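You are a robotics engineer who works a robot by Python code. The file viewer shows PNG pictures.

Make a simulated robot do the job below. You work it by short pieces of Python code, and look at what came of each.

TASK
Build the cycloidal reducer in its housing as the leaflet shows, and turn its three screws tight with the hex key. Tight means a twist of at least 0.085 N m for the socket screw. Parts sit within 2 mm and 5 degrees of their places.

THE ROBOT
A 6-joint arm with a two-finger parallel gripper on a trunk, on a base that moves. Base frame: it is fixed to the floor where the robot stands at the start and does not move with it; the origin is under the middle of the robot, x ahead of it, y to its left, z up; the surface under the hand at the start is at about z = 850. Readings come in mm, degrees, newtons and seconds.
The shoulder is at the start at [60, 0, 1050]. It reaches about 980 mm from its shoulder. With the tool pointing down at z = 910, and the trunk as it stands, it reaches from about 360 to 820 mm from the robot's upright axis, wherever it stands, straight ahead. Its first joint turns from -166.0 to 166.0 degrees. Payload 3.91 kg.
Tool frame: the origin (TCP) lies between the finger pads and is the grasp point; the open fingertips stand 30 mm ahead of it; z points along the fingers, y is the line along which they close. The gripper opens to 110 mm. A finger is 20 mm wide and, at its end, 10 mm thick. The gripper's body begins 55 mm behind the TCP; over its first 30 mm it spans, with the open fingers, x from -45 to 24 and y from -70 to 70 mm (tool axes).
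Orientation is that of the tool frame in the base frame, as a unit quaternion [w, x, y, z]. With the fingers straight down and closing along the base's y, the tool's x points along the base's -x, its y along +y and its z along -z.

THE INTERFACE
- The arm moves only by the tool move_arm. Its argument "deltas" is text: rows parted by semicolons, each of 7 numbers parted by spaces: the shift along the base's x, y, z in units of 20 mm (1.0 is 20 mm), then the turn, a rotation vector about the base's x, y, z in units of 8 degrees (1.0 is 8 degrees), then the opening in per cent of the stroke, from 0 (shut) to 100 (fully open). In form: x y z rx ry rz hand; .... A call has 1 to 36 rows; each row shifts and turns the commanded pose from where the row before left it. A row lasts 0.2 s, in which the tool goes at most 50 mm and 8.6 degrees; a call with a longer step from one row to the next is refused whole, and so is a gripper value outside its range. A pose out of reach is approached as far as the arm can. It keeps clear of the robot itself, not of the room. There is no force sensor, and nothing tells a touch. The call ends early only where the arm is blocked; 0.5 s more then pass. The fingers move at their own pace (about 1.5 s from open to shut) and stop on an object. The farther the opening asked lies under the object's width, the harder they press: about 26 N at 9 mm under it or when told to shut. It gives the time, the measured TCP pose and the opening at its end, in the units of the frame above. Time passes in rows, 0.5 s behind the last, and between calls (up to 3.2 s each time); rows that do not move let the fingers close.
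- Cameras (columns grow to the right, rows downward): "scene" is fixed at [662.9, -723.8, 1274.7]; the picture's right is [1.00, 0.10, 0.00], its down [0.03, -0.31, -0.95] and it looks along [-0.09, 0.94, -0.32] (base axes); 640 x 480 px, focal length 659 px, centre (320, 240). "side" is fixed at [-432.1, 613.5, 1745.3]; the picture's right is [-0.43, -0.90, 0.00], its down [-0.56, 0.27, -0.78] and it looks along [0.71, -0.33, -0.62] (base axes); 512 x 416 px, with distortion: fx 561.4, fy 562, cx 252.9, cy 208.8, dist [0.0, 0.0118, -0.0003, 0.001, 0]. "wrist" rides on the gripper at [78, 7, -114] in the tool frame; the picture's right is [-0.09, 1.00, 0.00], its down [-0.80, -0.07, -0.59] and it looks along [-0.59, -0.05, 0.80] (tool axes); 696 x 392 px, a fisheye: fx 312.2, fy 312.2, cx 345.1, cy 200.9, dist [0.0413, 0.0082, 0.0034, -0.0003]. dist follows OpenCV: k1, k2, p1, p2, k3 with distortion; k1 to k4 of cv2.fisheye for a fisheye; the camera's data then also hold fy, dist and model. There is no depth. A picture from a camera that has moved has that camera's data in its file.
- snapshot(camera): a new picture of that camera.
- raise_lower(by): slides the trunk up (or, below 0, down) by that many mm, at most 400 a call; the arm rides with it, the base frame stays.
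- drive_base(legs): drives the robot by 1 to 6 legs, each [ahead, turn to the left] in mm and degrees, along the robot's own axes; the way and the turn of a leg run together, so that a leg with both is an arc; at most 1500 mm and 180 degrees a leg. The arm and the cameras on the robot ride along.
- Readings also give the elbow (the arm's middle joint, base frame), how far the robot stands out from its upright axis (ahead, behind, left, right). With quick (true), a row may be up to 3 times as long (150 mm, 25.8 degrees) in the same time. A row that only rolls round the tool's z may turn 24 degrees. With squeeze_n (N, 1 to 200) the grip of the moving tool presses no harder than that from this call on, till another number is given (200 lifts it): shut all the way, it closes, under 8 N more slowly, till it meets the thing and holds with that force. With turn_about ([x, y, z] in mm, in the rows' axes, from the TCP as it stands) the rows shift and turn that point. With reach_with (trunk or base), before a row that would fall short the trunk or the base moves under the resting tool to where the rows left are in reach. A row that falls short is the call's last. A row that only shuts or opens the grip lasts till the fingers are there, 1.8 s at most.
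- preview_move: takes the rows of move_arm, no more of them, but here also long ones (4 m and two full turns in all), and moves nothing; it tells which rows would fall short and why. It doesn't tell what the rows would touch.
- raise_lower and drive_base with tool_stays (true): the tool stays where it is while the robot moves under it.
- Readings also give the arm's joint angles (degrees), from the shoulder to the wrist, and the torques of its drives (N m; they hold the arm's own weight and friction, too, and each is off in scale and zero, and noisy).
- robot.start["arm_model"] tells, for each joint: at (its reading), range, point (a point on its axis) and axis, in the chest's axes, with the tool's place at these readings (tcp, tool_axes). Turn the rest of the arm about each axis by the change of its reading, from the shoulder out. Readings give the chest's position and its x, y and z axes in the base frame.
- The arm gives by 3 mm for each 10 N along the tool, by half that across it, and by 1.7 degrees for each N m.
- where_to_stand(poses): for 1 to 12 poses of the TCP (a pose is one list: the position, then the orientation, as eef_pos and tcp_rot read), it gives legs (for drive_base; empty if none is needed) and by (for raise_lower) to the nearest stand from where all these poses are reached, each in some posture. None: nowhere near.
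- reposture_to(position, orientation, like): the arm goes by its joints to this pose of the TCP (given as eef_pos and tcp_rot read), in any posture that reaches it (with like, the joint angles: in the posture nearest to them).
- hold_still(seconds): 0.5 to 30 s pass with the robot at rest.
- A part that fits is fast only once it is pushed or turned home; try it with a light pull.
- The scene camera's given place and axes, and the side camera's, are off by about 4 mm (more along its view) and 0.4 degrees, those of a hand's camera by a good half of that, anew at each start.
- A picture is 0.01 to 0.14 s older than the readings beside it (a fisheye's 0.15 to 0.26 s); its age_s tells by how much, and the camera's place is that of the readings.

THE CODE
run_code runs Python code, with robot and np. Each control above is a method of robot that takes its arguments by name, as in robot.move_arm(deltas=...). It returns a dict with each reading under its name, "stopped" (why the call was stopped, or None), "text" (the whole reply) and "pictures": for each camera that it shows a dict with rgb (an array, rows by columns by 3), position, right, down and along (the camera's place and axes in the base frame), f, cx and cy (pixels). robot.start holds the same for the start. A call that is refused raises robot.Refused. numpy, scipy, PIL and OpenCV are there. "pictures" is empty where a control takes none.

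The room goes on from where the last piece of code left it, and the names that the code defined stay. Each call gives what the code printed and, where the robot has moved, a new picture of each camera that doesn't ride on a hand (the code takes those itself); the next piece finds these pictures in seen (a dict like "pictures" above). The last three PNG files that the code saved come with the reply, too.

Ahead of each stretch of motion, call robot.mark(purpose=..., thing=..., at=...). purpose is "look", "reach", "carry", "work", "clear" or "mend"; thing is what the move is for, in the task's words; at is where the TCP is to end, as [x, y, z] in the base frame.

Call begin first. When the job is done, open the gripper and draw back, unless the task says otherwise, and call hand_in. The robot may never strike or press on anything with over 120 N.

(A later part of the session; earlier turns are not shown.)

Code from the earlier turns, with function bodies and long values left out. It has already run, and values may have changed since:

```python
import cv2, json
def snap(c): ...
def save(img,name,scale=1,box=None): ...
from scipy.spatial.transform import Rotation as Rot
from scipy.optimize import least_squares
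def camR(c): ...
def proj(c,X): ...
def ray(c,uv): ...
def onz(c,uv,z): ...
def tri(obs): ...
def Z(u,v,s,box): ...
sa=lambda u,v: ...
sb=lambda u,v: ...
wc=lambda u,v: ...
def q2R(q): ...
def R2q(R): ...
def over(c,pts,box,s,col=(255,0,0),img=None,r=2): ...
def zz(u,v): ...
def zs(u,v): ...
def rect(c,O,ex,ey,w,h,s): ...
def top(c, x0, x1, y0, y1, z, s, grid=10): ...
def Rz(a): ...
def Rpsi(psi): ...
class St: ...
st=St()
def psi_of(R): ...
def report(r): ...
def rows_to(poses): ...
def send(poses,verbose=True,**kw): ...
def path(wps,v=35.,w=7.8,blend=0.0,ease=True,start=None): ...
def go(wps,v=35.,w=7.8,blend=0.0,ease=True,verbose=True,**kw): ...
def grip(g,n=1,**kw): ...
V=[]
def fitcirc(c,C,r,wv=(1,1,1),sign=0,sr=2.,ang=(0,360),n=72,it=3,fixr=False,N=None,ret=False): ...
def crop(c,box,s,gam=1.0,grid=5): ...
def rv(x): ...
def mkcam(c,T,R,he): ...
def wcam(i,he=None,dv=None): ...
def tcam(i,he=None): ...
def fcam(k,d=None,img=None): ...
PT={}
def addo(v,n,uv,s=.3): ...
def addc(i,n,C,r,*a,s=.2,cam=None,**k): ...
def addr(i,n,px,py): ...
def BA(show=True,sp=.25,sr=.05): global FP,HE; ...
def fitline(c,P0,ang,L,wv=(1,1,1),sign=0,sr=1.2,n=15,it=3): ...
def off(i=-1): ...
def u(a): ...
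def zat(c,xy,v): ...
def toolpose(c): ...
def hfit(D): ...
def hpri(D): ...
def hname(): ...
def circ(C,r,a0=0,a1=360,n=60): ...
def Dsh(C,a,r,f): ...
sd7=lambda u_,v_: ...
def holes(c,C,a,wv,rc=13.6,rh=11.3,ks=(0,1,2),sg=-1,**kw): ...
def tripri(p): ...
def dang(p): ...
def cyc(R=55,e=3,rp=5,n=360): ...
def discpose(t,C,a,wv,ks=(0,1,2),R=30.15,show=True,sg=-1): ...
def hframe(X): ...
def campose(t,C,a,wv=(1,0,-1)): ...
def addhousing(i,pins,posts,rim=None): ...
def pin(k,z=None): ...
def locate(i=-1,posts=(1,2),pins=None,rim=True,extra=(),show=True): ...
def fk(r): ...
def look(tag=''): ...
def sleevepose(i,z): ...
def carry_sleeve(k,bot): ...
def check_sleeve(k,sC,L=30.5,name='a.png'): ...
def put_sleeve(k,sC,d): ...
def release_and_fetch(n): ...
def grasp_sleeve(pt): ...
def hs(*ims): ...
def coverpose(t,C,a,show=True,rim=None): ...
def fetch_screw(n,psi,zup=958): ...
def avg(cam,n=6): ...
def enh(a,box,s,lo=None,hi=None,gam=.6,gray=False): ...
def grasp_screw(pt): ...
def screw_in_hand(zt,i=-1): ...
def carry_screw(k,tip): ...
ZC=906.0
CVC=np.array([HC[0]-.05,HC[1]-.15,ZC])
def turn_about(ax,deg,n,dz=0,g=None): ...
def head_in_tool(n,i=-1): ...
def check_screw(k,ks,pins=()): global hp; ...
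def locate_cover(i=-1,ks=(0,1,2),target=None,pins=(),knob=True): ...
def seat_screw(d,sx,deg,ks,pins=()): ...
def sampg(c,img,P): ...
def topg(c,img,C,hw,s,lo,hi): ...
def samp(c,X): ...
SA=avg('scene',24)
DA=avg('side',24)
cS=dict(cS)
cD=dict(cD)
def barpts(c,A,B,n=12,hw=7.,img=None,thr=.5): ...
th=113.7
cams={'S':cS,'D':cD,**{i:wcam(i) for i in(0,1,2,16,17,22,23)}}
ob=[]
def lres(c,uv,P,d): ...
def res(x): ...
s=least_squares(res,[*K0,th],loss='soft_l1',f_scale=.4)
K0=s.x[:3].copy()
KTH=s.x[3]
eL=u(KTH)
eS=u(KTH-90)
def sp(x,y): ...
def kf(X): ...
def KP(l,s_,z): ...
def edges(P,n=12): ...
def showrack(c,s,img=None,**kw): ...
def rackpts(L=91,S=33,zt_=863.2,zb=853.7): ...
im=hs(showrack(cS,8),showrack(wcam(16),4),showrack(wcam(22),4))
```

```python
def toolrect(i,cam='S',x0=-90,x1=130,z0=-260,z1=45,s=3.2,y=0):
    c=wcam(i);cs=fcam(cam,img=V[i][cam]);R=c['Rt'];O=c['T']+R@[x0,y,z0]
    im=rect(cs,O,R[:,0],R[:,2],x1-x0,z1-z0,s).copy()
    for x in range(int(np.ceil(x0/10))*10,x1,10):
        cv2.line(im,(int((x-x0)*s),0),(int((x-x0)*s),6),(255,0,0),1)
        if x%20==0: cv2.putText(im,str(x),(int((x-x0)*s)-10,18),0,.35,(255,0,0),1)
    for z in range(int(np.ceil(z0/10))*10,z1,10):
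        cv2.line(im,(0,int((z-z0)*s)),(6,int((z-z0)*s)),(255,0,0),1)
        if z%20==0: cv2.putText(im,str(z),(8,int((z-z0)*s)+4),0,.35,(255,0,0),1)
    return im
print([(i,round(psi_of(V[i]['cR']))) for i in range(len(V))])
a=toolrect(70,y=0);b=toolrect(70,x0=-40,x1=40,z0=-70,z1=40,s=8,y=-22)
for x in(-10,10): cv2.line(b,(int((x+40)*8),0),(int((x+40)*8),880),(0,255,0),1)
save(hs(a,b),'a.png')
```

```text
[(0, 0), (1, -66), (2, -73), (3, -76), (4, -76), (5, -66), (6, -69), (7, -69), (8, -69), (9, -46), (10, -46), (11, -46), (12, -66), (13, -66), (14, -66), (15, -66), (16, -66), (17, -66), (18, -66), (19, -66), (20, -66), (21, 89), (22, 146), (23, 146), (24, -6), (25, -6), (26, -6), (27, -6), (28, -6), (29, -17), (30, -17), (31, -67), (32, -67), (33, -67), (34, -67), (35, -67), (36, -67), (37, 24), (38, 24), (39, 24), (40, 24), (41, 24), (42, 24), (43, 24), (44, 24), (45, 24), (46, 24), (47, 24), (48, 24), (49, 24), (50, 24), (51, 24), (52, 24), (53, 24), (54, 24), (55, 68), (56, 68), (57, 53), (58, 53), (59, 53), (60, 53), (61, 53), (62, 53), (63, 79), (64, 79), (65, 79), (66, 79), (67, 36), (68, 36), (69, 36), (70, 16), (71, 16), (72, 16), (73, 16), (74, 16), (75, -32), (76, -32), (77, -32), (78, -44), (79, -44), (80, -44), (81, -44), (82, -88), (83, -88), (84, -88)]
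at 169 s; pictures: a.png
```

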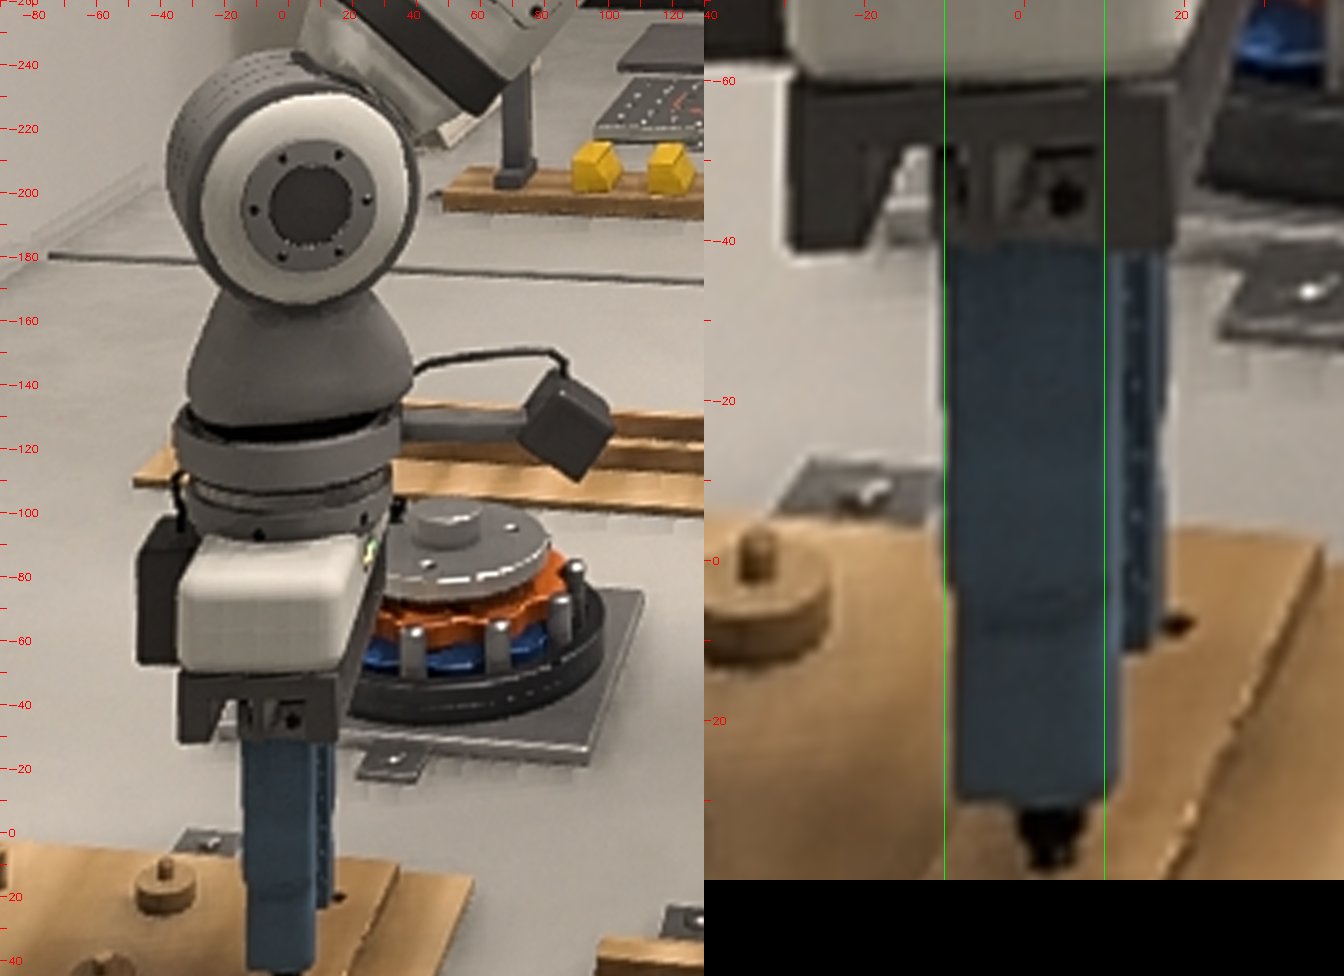

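```python
KTH=113.6;K0=np.array([484.6,-125.0,865.9]);eL=u(KTH);eS=u(KTH-90)
AL=23.;ZG=28.
def Ry(a): a=np.radians(a);return np.array([[np.cos(a),0,np.sin(a)],[0,1,0],[-np.sin(a),0,np.cos(a)]])
zt_=np.cos(np.radians(AL))*eL-np.sin(np.radians(AL))*np.array([0,0,1.]);RG=np.stack([np.cross(eS,zt_),eS,zt_],1);print(RG,np.linalg.det(RG))
dK=np.array([np.sin(np.radians(AL)),0,np.cos(np.radians(AL))]);print(RG@dK,eL)
def hl(x,z,lg): a=np.radians(AL);return np.round([lg+x*np.sin(a)+(z-ZG)*np.cos(a),K0[2]+x*np.cos(a)-(z-ZG)*np.sin(a)],1)
LG=37.3
print('corner',hl(-10,30,LG),'motor',hl(-45,-55,LG));lc,hc=hl(-10,30,LG);print('edge over block',hc+np.tan(np.radians(AL))*(lc-14)-863.4,'over short arm',hc+np.tan(np.radians(AL))*(lc-1.5)-868.4)
PG=K0+LG*eL-RG@[0,0,ZG];print('TCP',PG)
def prev(poses):
    r=robot.preview_move(deltas='; '.join(rows_to(poses)));print(r['text'][:900]);return r
r=prev([(st.p+[0,0,50],st.R,22),(PG+[0,0,60],RG,22),(PG,RG,22)]);print(r.keys())
a=top(fcam('D',img=V[70]['D']),380,800,-480,0,851,1.6,50);b=top(fcam('D',img=V[84]['D']),380,800,-480,0,851,1.6,50);c_=top(wcam(0),380,800,-480,0,851,1.6,50);d_=top(wcam(22),380,800,-480,0,851,1.6,50)
save(hs(a,b,d_),'a.png'); print(robot.start['arm_model'])
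```

```text
[[-0.156  0.916 -0.369]
 [ 0.358  0.4    0.844]
 [ 0.921  0.    -0.391]] 1.0
[-0.4    0.916 -0.   ] [-0.4    0.916  0.   ]
corner [ 35.2 855.9] motor [-56.7 856.9]
edge over block 1.4988661036436497 over short arm 1.8048013062636983
TCP [ 479.986 -114.438  876.84 ]
every row is in reach
dict_keys(['stopped', 'text', 'every row is in reach', 'pictures'])
{'at': [-20.31, 5.86, 0.0, 100.04, 0.0, 74.11, 20.31], 'range': [[-164.0, 164.0], [-84.0, 118.0], [0.0, 0.0], [2.0, 147.0], [-164.0, 164.0], [-115.0, 115.0], [-172.0, 172.0]], 'point': [[59.9, 0.0, -159.8], [59.9, 0.0, 0.2], [71.4, 4.2, 119.5], [133.4, 27.2, 394.2], [249.9, 70.3, 398.2], [476.9, 154.3, 329.3], [476.9, 154.3, 259.3]], 'axis': [[0.0001, 0.0, -1.0], [-0.3471, 0.9378, 0.0], [0.0, 0.0, 0.0], [-0.3471, 0.9378, 0.0], [0.902, 0.3338, -0.2738], [-0.3471, 0.9378, -0.0001], [0.0001, -0.0001, -1.0]], 'slides': [False, False, False, False, False, False, False], 'tcp': [476.9, 154.3, 124.3], 'tool_axes': [[-1.0, 0.0, -0.0001], [0.0, 1.0, -0.0001], [0.0001, -0.0001, -1.0]]}
at 169 s; pictures: scene, side
```

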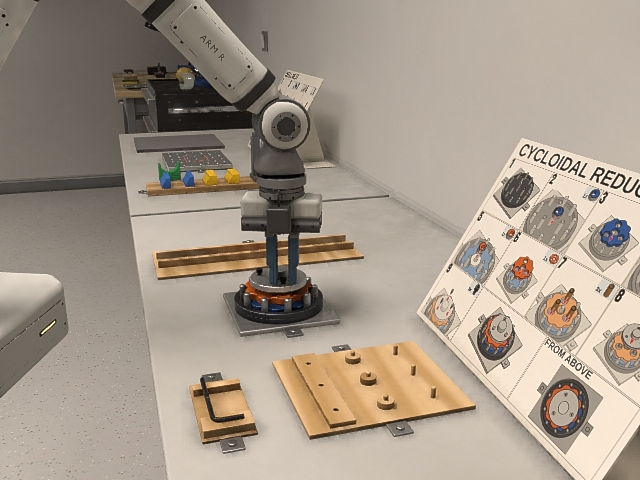

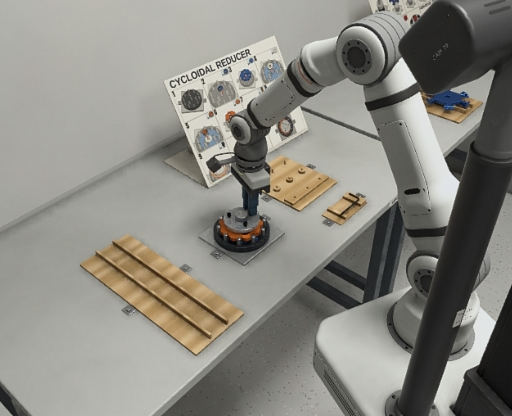

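```python
save(hs(a,b,d_),'b1.png')
AM=robot.start['arm_model']
def fkq(q):
    T=np.eye(4);pts=[]
    for k in range(7):
        ax=np.array(AM['axis'][k]);p=np.array(AM['point'][k]);pts.append(T[:3,:3]@p+T[:3,3])
        if np.linalg.norm(ax)<.5: continue
        R=Rot.from_rotvec(ax/np.linalg.norm(ax)*(q[k]-AM['at'][k]),degrees=True).as_matrix();M=np.eye(4);M[:3,:3]=R;M[:3,3]=p-R@p;T=T@M
    ch=np.array([-.1,.55,1049.15])
    return T[:3,:3]@AM['tcp']+T[:3,3]+ch,T[:3,:3]@np.array(AM['tool_axes']).T,np.array(pts)+ch
def ik(p,R,q0):
    idx=[0,1,3,4,5,6]
    def f(x):
        q=np.zeros(7);q[idx]=x;pp,RR,_=fkq(q);return np.r_[pp-p,3*Rot.from_matrix(RR@R.T).as_rotvec(degrees=True)]
    s=least_squares(f,np.array(q0,float)[idx]);q=np.zeros(7);q[idx]=s.x;return q
print([k for k in st.last.keys()])
q=np.array([-21.0, 26.0, 0.0, 112.0, 0.4, 41.8, 108.9]);print(fkq(q)[0])
for f in np.linspace(0,1,6):
    R=Rot.from_rotvec(Rot.from_matrix(RG@st.R.T).as_rotvec()*f).as_matrix()@st.R;q=ik(st.p+(PG-st.p)*f+[0,0,60*np.sin(np.pi*f)],R,q);print(np.round(q))
qG=q;print(np.round(fkq(q)[2]))
def RK(ps,al=None): return Rpsi(ps)@Ry(-(AL if al is None else al))
print(RK(-66.4)@dK)
tipK=np.array([0,0,ZG])+(90-LG)*dK;print(tipK)
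for k in range(3):
    X=np.array([*PT['P%d'%k][:2],911]);q=np.array([-21.0, 26.0, 0.0, 112.0, 0, 41.8, 0]);o=[]
    for ps in list(range(20,200,15)): q=ik(X-RK(ps)@tipK,RK(ps),q)
    for ps in range(190,-160,-20): q=ik(X-RK(ps)@tipK,RK(ps),q);o.append([ps,*np.round(q)])
    if k!=1: print(np.array(o).astype(int))
```

```text
['stopped', 'text', 'time_s', 'eef_pos', 'tcp_rot', 'gripper_width', 'joint angles', 'joint torques', 'elbow', "joints allow a turn about the tool's z of", 'trunk travel left (down, up)', 'robot x, y, heading', 'stands out', 'chest position', 'chest axes', 'pictures']
[513.004 175.499 937.669]
[-21.  26.   0. 112.   0.  42. 109.]
[ -9.  22.   0. 115.  19.  46.  80.]
[  4.  23.   0. 115.  31.  56.  56.]
[ 15.  30.   0. 112.  36.  68.  39.]
[ 23.  41.   0. 105.  36.  80.  27.]
[30. 54.  0. 94. 33. 93. 18.]
[[  60.    1.  889.]
 [  60.    1. 1049.]
 [ 144.  -48. 1119.]
 [ 360. -174. 1252.]
 [ 441. -221. 1171.]
 [ 556. -287.  957.]
 [ 530. -228.  930.]]
[ 0. -0. -1.]
[20.592  0.    76.511]
[[ 190  -19   33    0   92    4   77 -172]
 [ 170  -16   32    0   94   10   75 -158]
 [ 150  -14   30    0   98   17   70 -145]
 [ 130  -12   27    0  103   23   63 -131]
 [ 110  -11   24    0  109   28   55 -117]
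 [  90  -11   20    0  115   33   46 -103]
 [  70  -12   17    0  120   35   36  -85]
 [  50  -15   14    0  124   31   26  -61]
 [  30  -19   12    0  126   13   19  -22]
 [  10  -24   13    0  126  -16   20   28]
 [ -10  -28   14    0  124  -32   27   64]
 [ -30  -31   17    0  120  -35   37   87]
 [ -50  -32   20    0  114  -32   47  105]
 [ -70  -32   24    0  108  -28   56  119]
 [ -90  -31   27    0  103  -22   64  133]
 [-110  -28   30    0   98  -16   70  146]
 [-130  -26   32    0   94  -10   75  160]
 [-150  -23   33    0   92   -3   77  174]]
[[ 190  -24   30    0   98    6   74 -169]
 [ 170  -21   29    0  101   12   71 -155]
 [ 150  -18   26    0  105   19   66 -142]
 [ 130  -16   23    0  110   25   59 -129]
 [ 110  -15   20    0  115   30   51 -115]
 [  90  -16   16    0  121   34   42 -100]
 [  70  -18   13    0  126   36   32  -81]
 [  50  -21   10    0  129   29   23  -54]
 [  30  -26    9    0  131    6   17   -9]
 [  10  -31   10    0  130  -24   20   42]
 [ -10  -35   12    0  127  -35   29   74]
 [ -30  -37   15    0  123  -35   39   94]
 [ -50  -38   18    0  117  -32   48  110]
 [ -70  -38   22    0  112  -26   57  124]
 [ -90  -36   25    0  106  -21   64  138]
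 [-110  -33   28    0  102  -14   70  151]
 [-130  -30   30    0   99   -8   74  164]
 [-150  -27   30    0   97   -1   75  178]]
at 169 s; pictures: none, as the robot has not moved
```

```python
save(hs(a,b,d_),'b1.png',.9)
```

```text
at 169 s; pictures: b1.png
```

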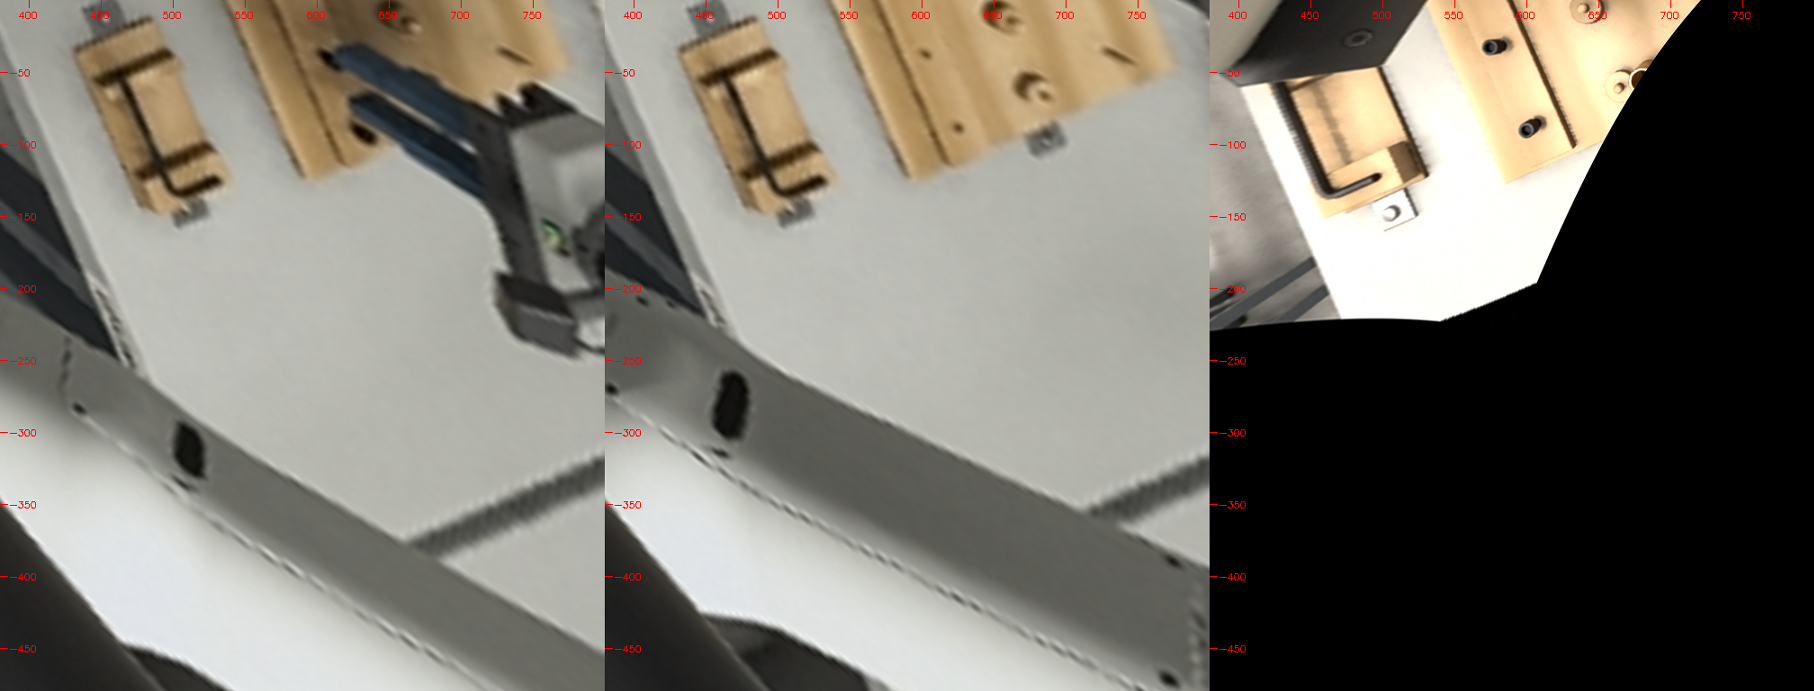

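```python
robot.mark(purpose='reach',thing='hex key',at=list(PG))
p0=st.p.copy();R0=st.R.copy()
def sl(Ra,Rb,f): return Rot.from_rotvec(Rot.from_matrix(Rb@Ra.T).as_rotvec()*f).as_matrix()@Ra
go([(p0+[0,0,22],None,17,14),(p0+[-3,-40,48],sl(R0,RG,.12),20,30),(PG+[2,25,62],sl(R0,RG,.93),20,36),(PG+[0,0,36],RG,20,22),(PG+[0,0,20],RG,20,12)],blend=.8)
c=look('over key');V[-1]['avg']=avg('wrist',12)
c=dict(c);c['rgb']=V[-1]['avg'];im=showrack(c,5);print(im.shape);save(im,'a.png');save(V[-1]['rgb'],'b.png',2)
```

```text
t 172.1 pos [481.2, -113.3, 896.2] cmd [ 479.986 -114.438  896.84 ] err [ 1.214  1.138 -0.64 ] rot err [ 0.03   0.246 -0.152] psi -67.1 w 19.4 stopped None
   j [30.1, 52.1, 0.0, 94.9, 33.2, 94.3, 19.2] tq [0.25, -21.28, 0.85, -4.7, 0.42, 0.86, 0.03] chest [1.2, 1.0, 1048.9]
view 85 over key T [ 479.993 -113.618  895.856] T-cmd [ 0.008  0.82  -0.984] rot-cmd [-0.097  0.178 -0.16 ] age 0.206
(930, 625, 3)
at 172 s; pictures: scene, side, a.png, b.png
```

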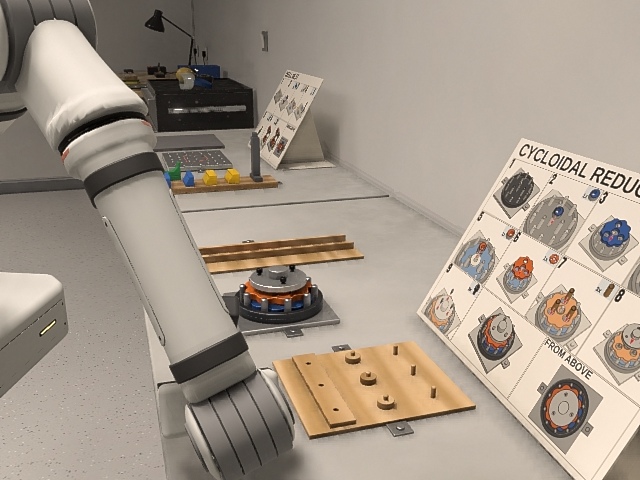

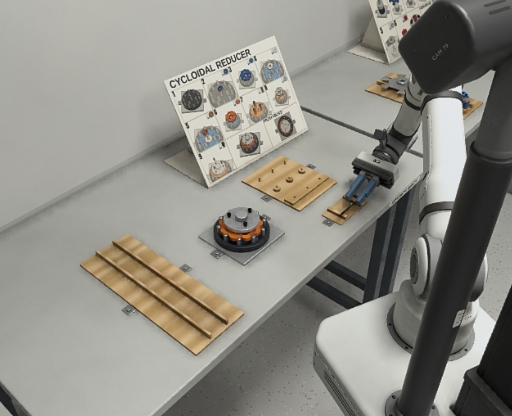

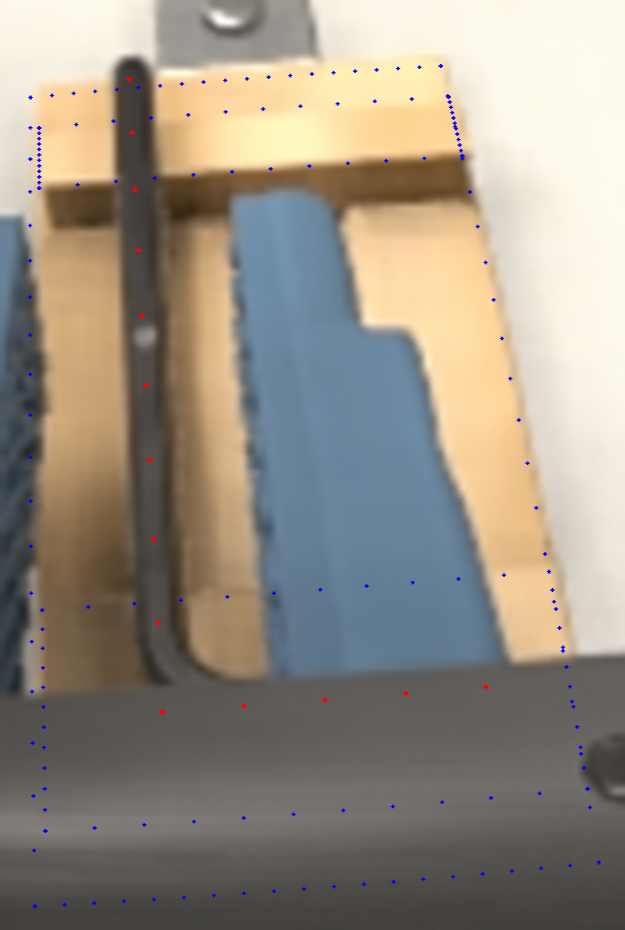

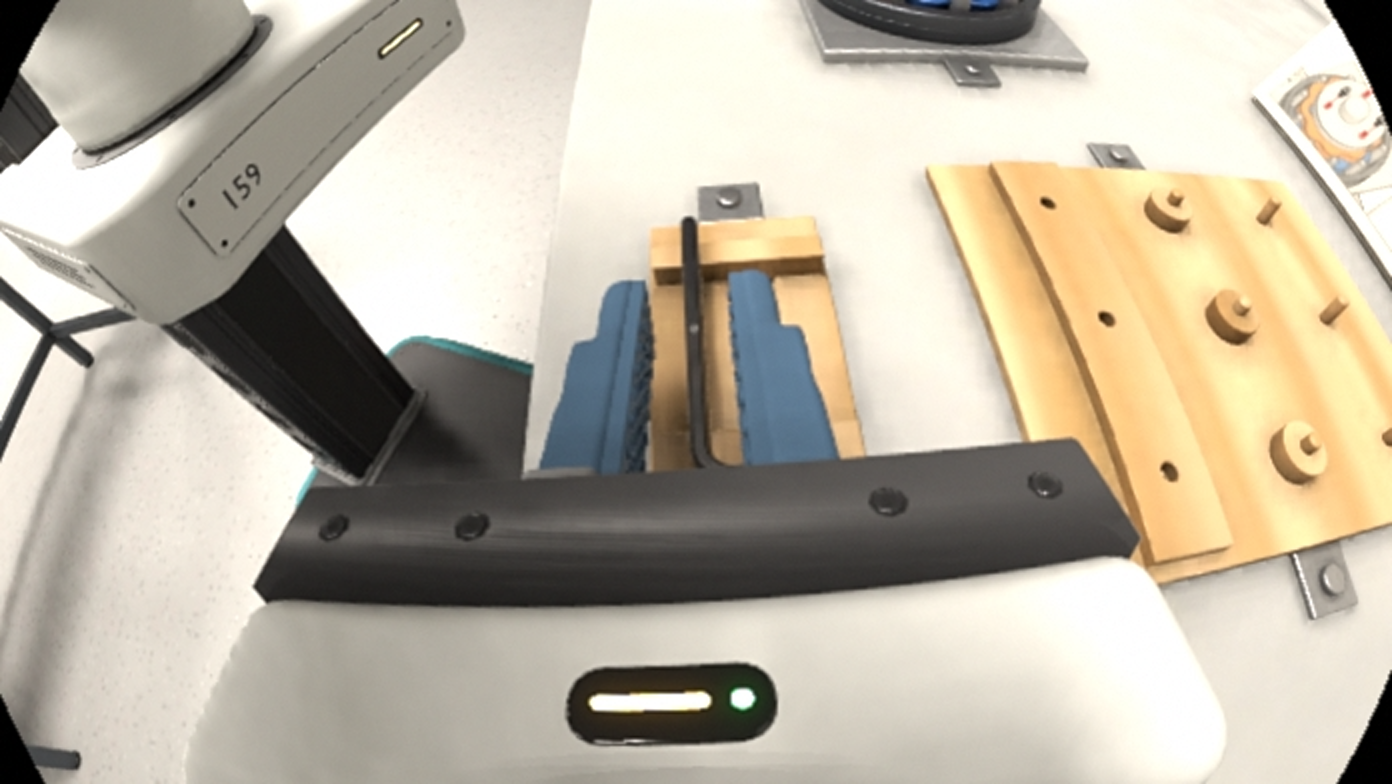

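```python
uv,w=barpts(c,KP(15,0,K0[2]),KP(86,0,K0[2]),n=15,hw=6)
for q,w_ in zip(uv,w): print(kf(onz(c,q,K0[2]))[:2],round(w_,2),end='; ')
ls=np.arange(84,100,.25);g=sampg(c,c['rgb'],np.array([KP(l,.3,K0[2]) for l in ls]));print();print(np.c_[ls,np.round(g)][::2].T)
X=np.array([[KP(l,s_,K0[2]) for s_ in np.arange(-8,14,.05)] for l in np.arange(100,-2,-.1)]);g=sampg(c,c['rgb'],X)
im=np.repeat((np.clip(g/130,0,1)**.8*255).astype(np.uint8)[...,None],3,2);save(im,'a.png')
```

```text
[20.1  0.7] 5.29; [25.1  0.5] 5.42; [30.2  0.5] 5.64; [35.3  0.8] 6.15; [40.3  0.8] 5.97; [45.4  0.5] 5.49; [50.5  0.5] 5.72; [55.6  0.5] 5.65; [60.6  0.4] 5.0; [75.8  0.4] 5.57; [80.9  0.4] 5.25; [86.   0.5] 5.24; 
[[ 84.   84.5  85.   85.5  86.   86.5  87.   87.5  88.   88.5  89.   89.5  90.   90.5  91.   91.5  92.   92.5  93.   93.5  94.   94.5  95.   95.5  96.   96.5  97.
   97.5  98.   98.5  99.   99.5]
 [ 54.   54.   54.   54.   54.   53.   53.   54.   54.   53.   53.   53.   53.   53.   53.   53.   53.   50.   46.   42.   43.   62.  100.  151.  201.  229.  233.
  230.  229.  229.  229.  229. ]]
at 172 s; pictures: a.png
```

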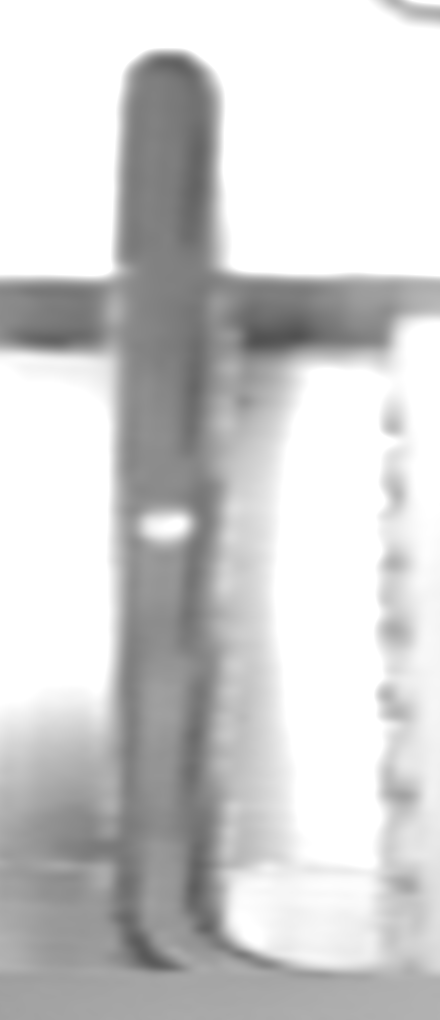

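```python
pg=PG+.5*eS-.25*eL+[0,0,1.0]
go([(pg+[0,0,5],None,16,8),(pg,None,14,3)],blend=.5)
c=look('around key');V[-1]['avg']=avg('wrist',8);a1=enh(V[-1]['avg'],(290,90,410,240),6,0,200,.7)
grip(0)
c=look('key gripped');V[-1]['avg']=avg('wrist',16);a2=enh(V[-1]['avg'],(290,90,410,240),6,0,200,.7)
over(c,np.vstack(rackpts(L=92.5)),(290,90,410,240),6,img=a2,r=1.3)
save(hs(a1,a2),'a.png')
```

```text
t 173.6 pos [481.0, -113.7, 876.7] cmd [ 480.544 -114.467  877.84 ] err [ 0.456  0.767 -1.14 ] rot err [-0.103  0.333 -0.179] psi -67.4 w 13.5 stopped None
   j [30.1, 54.3, 0.0, 94.1, 33.2, 93.2, 18.5] tq [0.14, -21.4, 0.74, -4.54, 0.48, 0.95, 0.02] chest [1.3, 1.0, 1048.9]
view 86 around key T [ 480.325 -113.81   877.232] T-cmd [-0.219  0.657 -0.609] rot-cmd [-0.097  0.237 -0.187] age 0.207
t 174.2 pos [481.0, -113.7, 876.7] cmd [ 480.544 -114.467  877.84 ] err [ 0.456  0.767 -1.14 ] rot err [-0.103  0.333 -0.179] psi -67.4 w 5.2 stopped None
   j [30.1, 54.3, 0.0, 94.1, 33.2, 93.2, 18.5] tq [-0.02, -20.81, 0.81, -4.73, 0.42, 0.76, 0.04] chest [1.2, 1.0, 1049.0]
view 87 key gripped T [ 480.346 -113.809  877.235] T-cmd [-0.197  0.658 -0.606] rot-cmd [-0.097  0.24  -0.186] age 0.208
at 174 s; pictures: scene, side, a.png
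```

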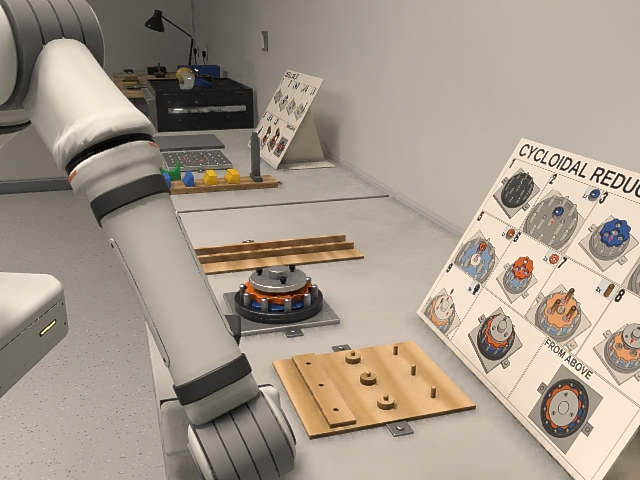

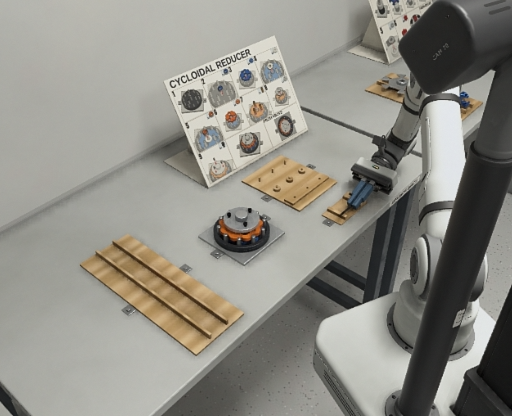

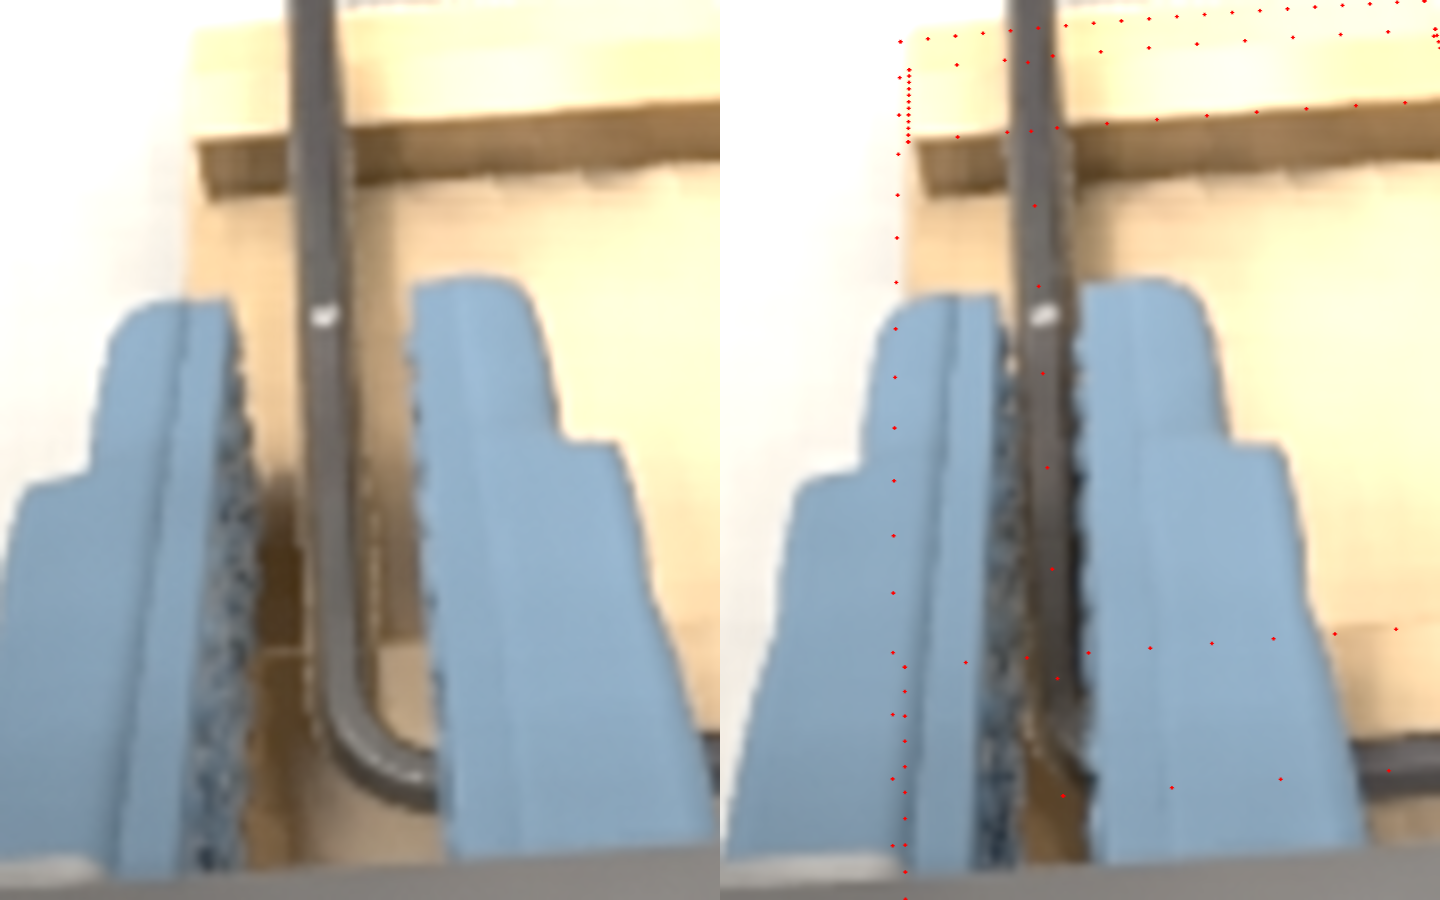

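```python
KL=92.5
c=wcam(87);Kc0=c['Rt'].T@(KP(.4,.5,K0[2])-c['T']);d0=c['Rt'].T@eL;print('corner',Kc0,'dir',d0,np.degrees(np.arctan2(d0[0],d0[2])),'tip',Kc0+(KL-.4)*d0)
t=tcam(87);A=V[87]['avg']
def keyfeat(i,Kc,d,show=False):
    """in the tool's frame: side offsets of the long arm, where the tip's outline ends, the bump's pixel, the short arm's offset"""
    t=tcam(i);A=V[i]['avg'];n=np.array([d[2],0,-d[0]])
    uv,w=barpts(t,Kc+58*d,Kc+86*d,n=8,hw=6,img=A);R_=ray(t,uv);P=t['position']+R_*(((Kc-t['position'])@n)/(R_@n))[:,None]
    ys=P[:,1];ls=np.arange(84,102,.05);g=sampg(t,A,Kc*[1,0,1]+ls[:,None]*d*[1,0,1]+[0,np.median(ys[-3:]),0]);lo=np.median(g[:60]);hi=g[-60:].mean();j=np.argmax(g>(lo+hi)/2)
    q=proj(t,Kc*[1,0,1]+49.3*d+2.5*n)[0];x_,y_=int(q[0]),int(q[1]);sub=A[y_-7:y_+8,x_-2:x_+4].mean(2);w_=np.maximum(sub-(np.median(sub)+sub.max())/2,0);yy,xx=np.mgrid[y_-7:y_+8,x_-2:x_+4];bump=np.array([(w_*xx).sum(),(w_*yy).sum()])/w_.sum()
    col=A[195:232,404:412].mean(2).mean(1)
    return dict(y=np.round(ys,2),end=round(ls[j],2),endpx=np.round(proj(t,Kc*[1,0,1]+ls[j]*d)[0],2),bump=np.round(bump,2),short=np.round(col).astype(int))
F0=keyfeat(87,Kc0,d0);print(F0)
save(enh(A,(290,65,450,240),6,0,200,.7),'a.png')
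Kc=Kc0*[1,0,1];dK=d0*[1,0,1];dK/=np.linalg.norm(dK);AL=np.degrees(np.arctan2(dK[0],dK[2]));tipK=Kc+(KL-.4)*dK
q1=np.array([-21.0, 30.0, 0.0, 95.0, 5, 75, -165])
for ps in(189,186,180):
    X=np.array([*PT['P1'][:2],918.6]);print(ps,np.round(ik(X-RK(ps)@tipK,RK(ps),q1),1))
```

```text
corner [-14.949   0.006  -6.212] dir [ 0.391 -0.003  0.921] 22.992200261522342 tip [21.025 -0.293 78.571]
{'y': array([ 0.22, -0.17, -0.09, -0.12, -0.15, -0.14]), 'end': np.float64(95.7), 'endpx': array([340.9 ,  85.67]), 'bump': array([343.5 , 142.05]), 'short': array([172, 172, 171, 171, 169, 167, 166, 165, 163, 160, 158, 154, 153, 153, 153, 149, 115,  55,  47,  55,  58,  61,  52,  42,  35,  34,  34,  49,  73,  80,  82,  83,
        83,  84,  86,  86,  82])}
189 [ -23.8   35.9    0.    86.     5.8   80.5 -167.3]
186 [ -23.3   35.7    0.    86.3    6.8   80.1 -165.1]
180 [ -22.5   35.3    0.    87.1    8.8   79.2 -160.8]
at 174 s; pictures: a.png
```

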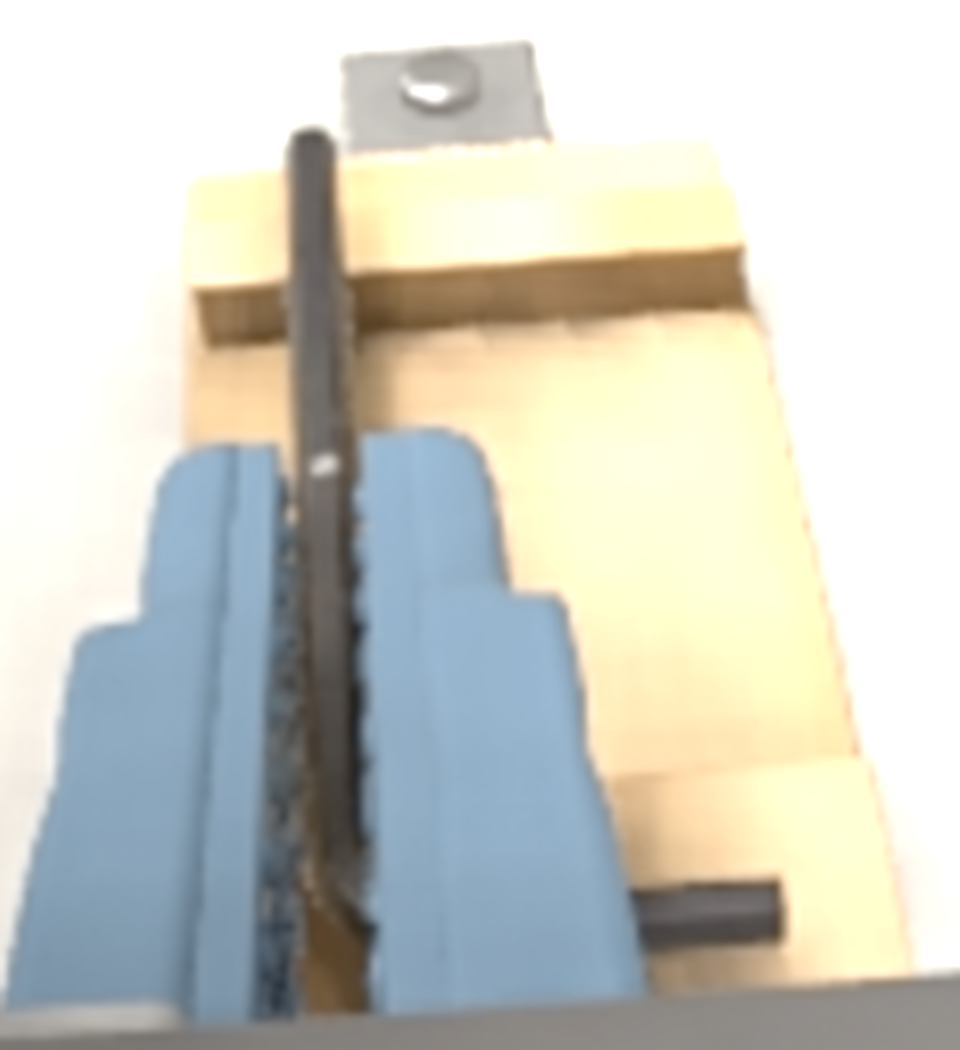

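```python
from scipy.ndimage import gaussian_filter1d
def ang(Ra,Rb): return np.linalg.norm(Rot.from_matrix(Rb@Ra.T).as_rotvec(degrees=True))
def retime(P,Rs,g,v=32.,w=8.2,extra=None,r0=2.,r1=2.):
    """dense poses -> rows at most v mm and w degrees long, eased; v may be an array; extra: more time per step"""
    P=np.array(P);v=np.broadcast_to(v,len(P))
    dt=np.array([max(np.linalg.norm(P[i+1]-P[i])/v[i],ang(Rs[i],Rs[i+1])/w,1e-7) for i in range(len(P)-1)])
    if extra is not None: dt=np.maximum(dt,extra)
    Ts=np.r_[0,np.cumsum(dt)];N=int(np.ceil(Ts[-1]+(r0+r1)/2));tt=np.linspace(0,N,N*50+1);vel=np.minimum(1,np.minimum((tt+1e-9)/max(r0,1e-9),(N-tt+1e-9)/max(r1,1e-9)))
    s=np.r_[0,np.cumsum((vel[1:]+vel[:-1])/2)];s=s/s[-1]*Ts[-1];out=[]
    for k in range(1,N+1):
        f=np.interp(s[k*50],Ts,np.arange(len(P)));i=min(int(f),len(P)-2);f-=i
        out.append((P[i]+(P[i+1]-P[i])*f,sl(Rs[i],Rs[i+1],f),g))
    return out
def sm(x): x=np.clip(x,0,1);return x*x*(3-2*x)
def swing(pa,Ra,qa,pb,Rb,qb,tip,up_a,up_b,zmid,n=200):
    """orientation by the joints' interpolation; the key's tip rises, crosses at a safe height and comes down upright"""
    qa=ik(pa,Ra,qa);qb=ik(pb,Rb,qb);Ta=pa+Ra@tip;Tb=pb+Rb@tip;P=[];Rs=[]
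    for f in np.linspace(0,1,n):
        h=sm((f-.04)/.90);R=fkq(qa+(qb-qa)*h)[1] if 0<h<1 else (Ra if h==0 else Rb)
        T=Ta+(Tb-Ta)*sm((f-.07)/.80);e=lambda x:1-(1-np.clip(x,0,1))**2
        T[2]=zmid+(Ta[2]-zmid)*(1-e(f/up_a))+(Tb[2]-zmid)*(1-e((1-f)/up_b))
        P.append(T-R@tip);Rs.append(R)
    return np.array(P),Rs
OFF=np.array([-.5,1.0,-.6])
PSI=189.;XT=np.array([*PT['P1'][:2],919.]);pb=XT-RK(PSI)@tipK-OFF
P,Rs=swing(st.p,st.R,qG,pb,RK(PSI),q1,tipK,.3,.25,955)
vv=np.interp(np.linspace(0,1,200),[0,.03,.12,.9,.97,1],[8,12,32,32,9,4])
rows=retime(P,Rs,0,v=vv);q=qG
for k,(p,R,g) in enumerate(rows):
    q=ik(p,R,q)
    if k%2==0 or k==len(rows)-1: print(k,np.round(p+R@tipK),np.round(p),'motor z',round((p+R@[-45,0,-55])[2]),'body z',round(min((p+R@[x,y,-55])[2] for x in(-24,24) for y in(-70,70))),'cam',np.round(p+R@[90,0,-120]),np.round(q))
print(len(rows));r=prev(rows[1::2]+rows[-1:])
```

```text
0 [448. -41. 868.] [ 481. -114.  880.] motor z 860 body z 879 cam [ 511. -183. 1010.] [30. 54.  0. 94. 33. 94. 18.]
2 [448. -41. 886.] [ 481. -114.  897.] motor z 877 body z 897 cam [ 511. -183. 1027.] [30. 52.  0. 95. 33. 95. 19.]
4 [449. -37. 924.] [ 485. -109.  937.] motor z 918 body z 932 cam [ 510. -179. 1067.] [29. 48.  0. 95. 33. 97. 17.]
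6 [454. -19. 947.] [499. -84. 965.] motor z 951 body z 950 cam [ 510. -157. 1095.] [25. 45.  0. 93. 31. 99.  5.]
8 [459.   1. 954.] [512. -56. 978.] motor z 971 body z 956 cam [ 512. -136. 1104.] [20. 43.  0. 92. 30. 99. -7.]
10 [465.  21. 955.] [523. -26. 985.] motor z 987 body z 959 cam [ 518. -116. 1105.] [ 15.  42.   0.  90.  29.  98. -19.]
12 [470.  42. 955.] [532.   4. 992.] motor z 1004 body z 966 cam [ 527.  -97. 1102.] [ 11.  42.   0.  89.  27.  97. -31.]
14 [475.  63. 955.] [538.  35. 998.] motor z 1020 body z 975 cam [ 539.  -77. 1098.] [  7.  41.   0.  88.  26.  97. -43.]
16 [481.  83. 955.] [ 542.   65. 1005.] motor z 1037 body z 987 cam [ 556.  -55. 1095.] [  2.  40.   0.  86.  24.  96. -55.]
18 [486. 103. 955.] [ 544.   93. 1011.] motor z 1052 body z 999 cam [ 575.  -30. 1091.] [ -2.  39.   0.  85.  23.  95. -68.]
20 [491. 123. 955.] [ 544.  120. 1017.] motor z 1066 body z 1008 cam [ 595.   -1. 1089.] [ -6.  39.   0.  84.  21.  95. -80.]
22 [496. 143. 955.] [ 542.  145. 1022.] motor z 1078 body z 1018 cam [ 615.   31. 1088.] [ -9.  38.   0.  83.  19.  94. -93.]
24 [501. 162. 955.] [ 540.  167. 1026.] motor z 1088 body z 1030 cam [ 634.   68. 1089.] [ -13.   37.    0.   83.   17.   93. -105.]
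26 [506. 180. 955.] [ 538.  187. 1030.] motor z 1095 body z 1041 cam [ 649.  108. 1091.] [ -16.   37.    0.   82.   14.   91. -118.]
28 [511. 198. 955.] [ 535.  205. 1032.] motor z 1100 body z 1053 cam [ 660.  151. 1095.] [ -18.   36.    0.   82.   12.   90. -131.]
30 [515. 214. 955.] [ 533.  219. 1034.] motor z 1103 body z 1063 cam [ 665.  193. 1100.] [ -21.   36.    0.   82.   10.   88. -145.]
32 [518. 226. 951.] [ 532.  229. 1031.] motor z 1100 body z 1068 cam [ 663.  233. 1103.] [ -23.   35.    0.   83.    7.   86. -159.]
34 [518. 227. 926.] [ 530.  229. 1006.] motor z 1074 body z 1047 cam [ 658.  249. 1081.] [ -24.   35.    0.   86.    6.   81. -167.]
36 [518. 227. 920.] [ 530.  229. 1000.] motor z 1068 body z 1041 cam [ 658.  249. 1075.] [ -24.   36.    0.   86.    6.   81. -167.]
37
every row is in reach
at 174 s; pictures: scene, side
```

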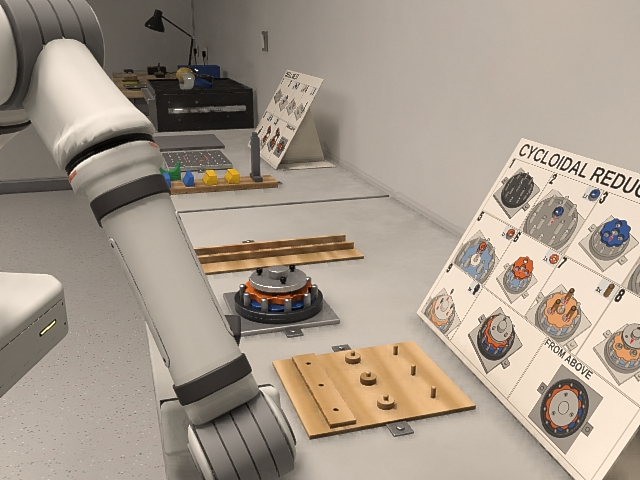

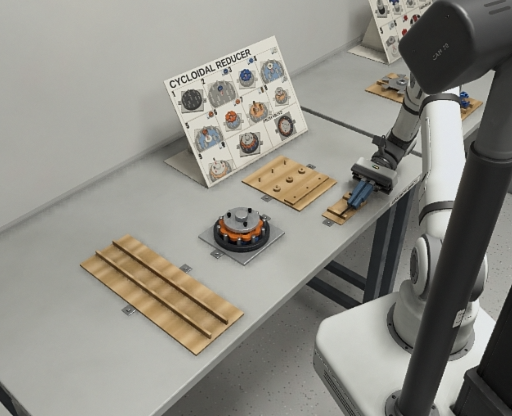

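```python
rows=retime(P,Rs,0,v=vv,w=8.45);print(len(rows),max(ang(a[1],b[1]) for a,b in zip(rows,rows[1:])))
robot.mark(purpose='carry',thing='hex key to the first socket screw',at=list(pb))
send(rows)
c=look('key over P1');V[-1]['avg']=avg('wrist',16);V[-1]['SA']=avg('scene',16)
print(keyfeat(-1,Kc0,d0))
bb=(280,30,450,240);im=enh(V[-1]['avg'],bb,5,0,255,.7)
pts=np.vstack([circ(np.array([*CVC[:2],ZC]),42.5,n=60),circ(np.array([*CVC[:2],918]),15,n=30)]+[circ(np.array([*PT['P%d'%k][:2],914.6]),4.5,n=12) for k in (0,1,2)]+[circ(pin(k),3.35,n=8) for k in range(10)])
over(c,pts,bb,5,img=im,r=1.2)
cs=fcam('S',img=V[-1]['S']);uv=proj(cs,XT)[0].astype(int);bs=(uv[0]-30,uv[1]-75,uv[0]+30,uv[1]+20);a3=enh(V[-1]['SA'],bs,11,0,200)
over(cs,[c['T']+c['Rt']@(tipK-k_*dK) for k_ in(0,10,20,30,40,92)]+[np.array([*PT['P%d'%k][:2],914.6]) for k in range(3)],bs,11,img=a3)
save(hs(im,a3),'a.png')
```

```text
36 8.420125309423538
t 181.7 pos [530.0, 228.5, 1000.2] cmd [ 529.672  228.704 1000.142] err [ 0.328 -0.204  0.058] rot err [ 0.08  -0.073 -0.001] psi -171.0 w 5.2 stopped None
   j [-23.7, 35.9, 0.0, 86.0, 5.8, 80.4, -167.4] tq [-0.43, -19.69, 0.97, -7.78, 0.28, 0.34, 0.09] chest [1.4, 1.1, 1048.9]
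view 88 key over P1 T [529.342 228.587 999.727] T-cmd [-0.33  -0.117 -0.415] rot-cmd [ 0.055 -0.025  0.01 ] age 0.216
{'y': array([-0.16, -0.16, -0.2 , -0.13, -0.06,  0.03,  0.08,  0.04]), 'end': np.float64(94.85), 'endpx': array([340.94,  86.49]), 'bump': array([343.6 , 142.07]), 'short': array([ 23,  23,  23,  23,  23,  23,  23,  23,  21,  17,  34,  88, 119, 127, 128, 129, 107,  61,  36,  31,  32,  30,  34,  72, 115, 120, 121, 124, 129, 133, 131, 130,
       137, 147, 134, 103,  67])}
at 182 s; pictures: scene, side, a.png
```

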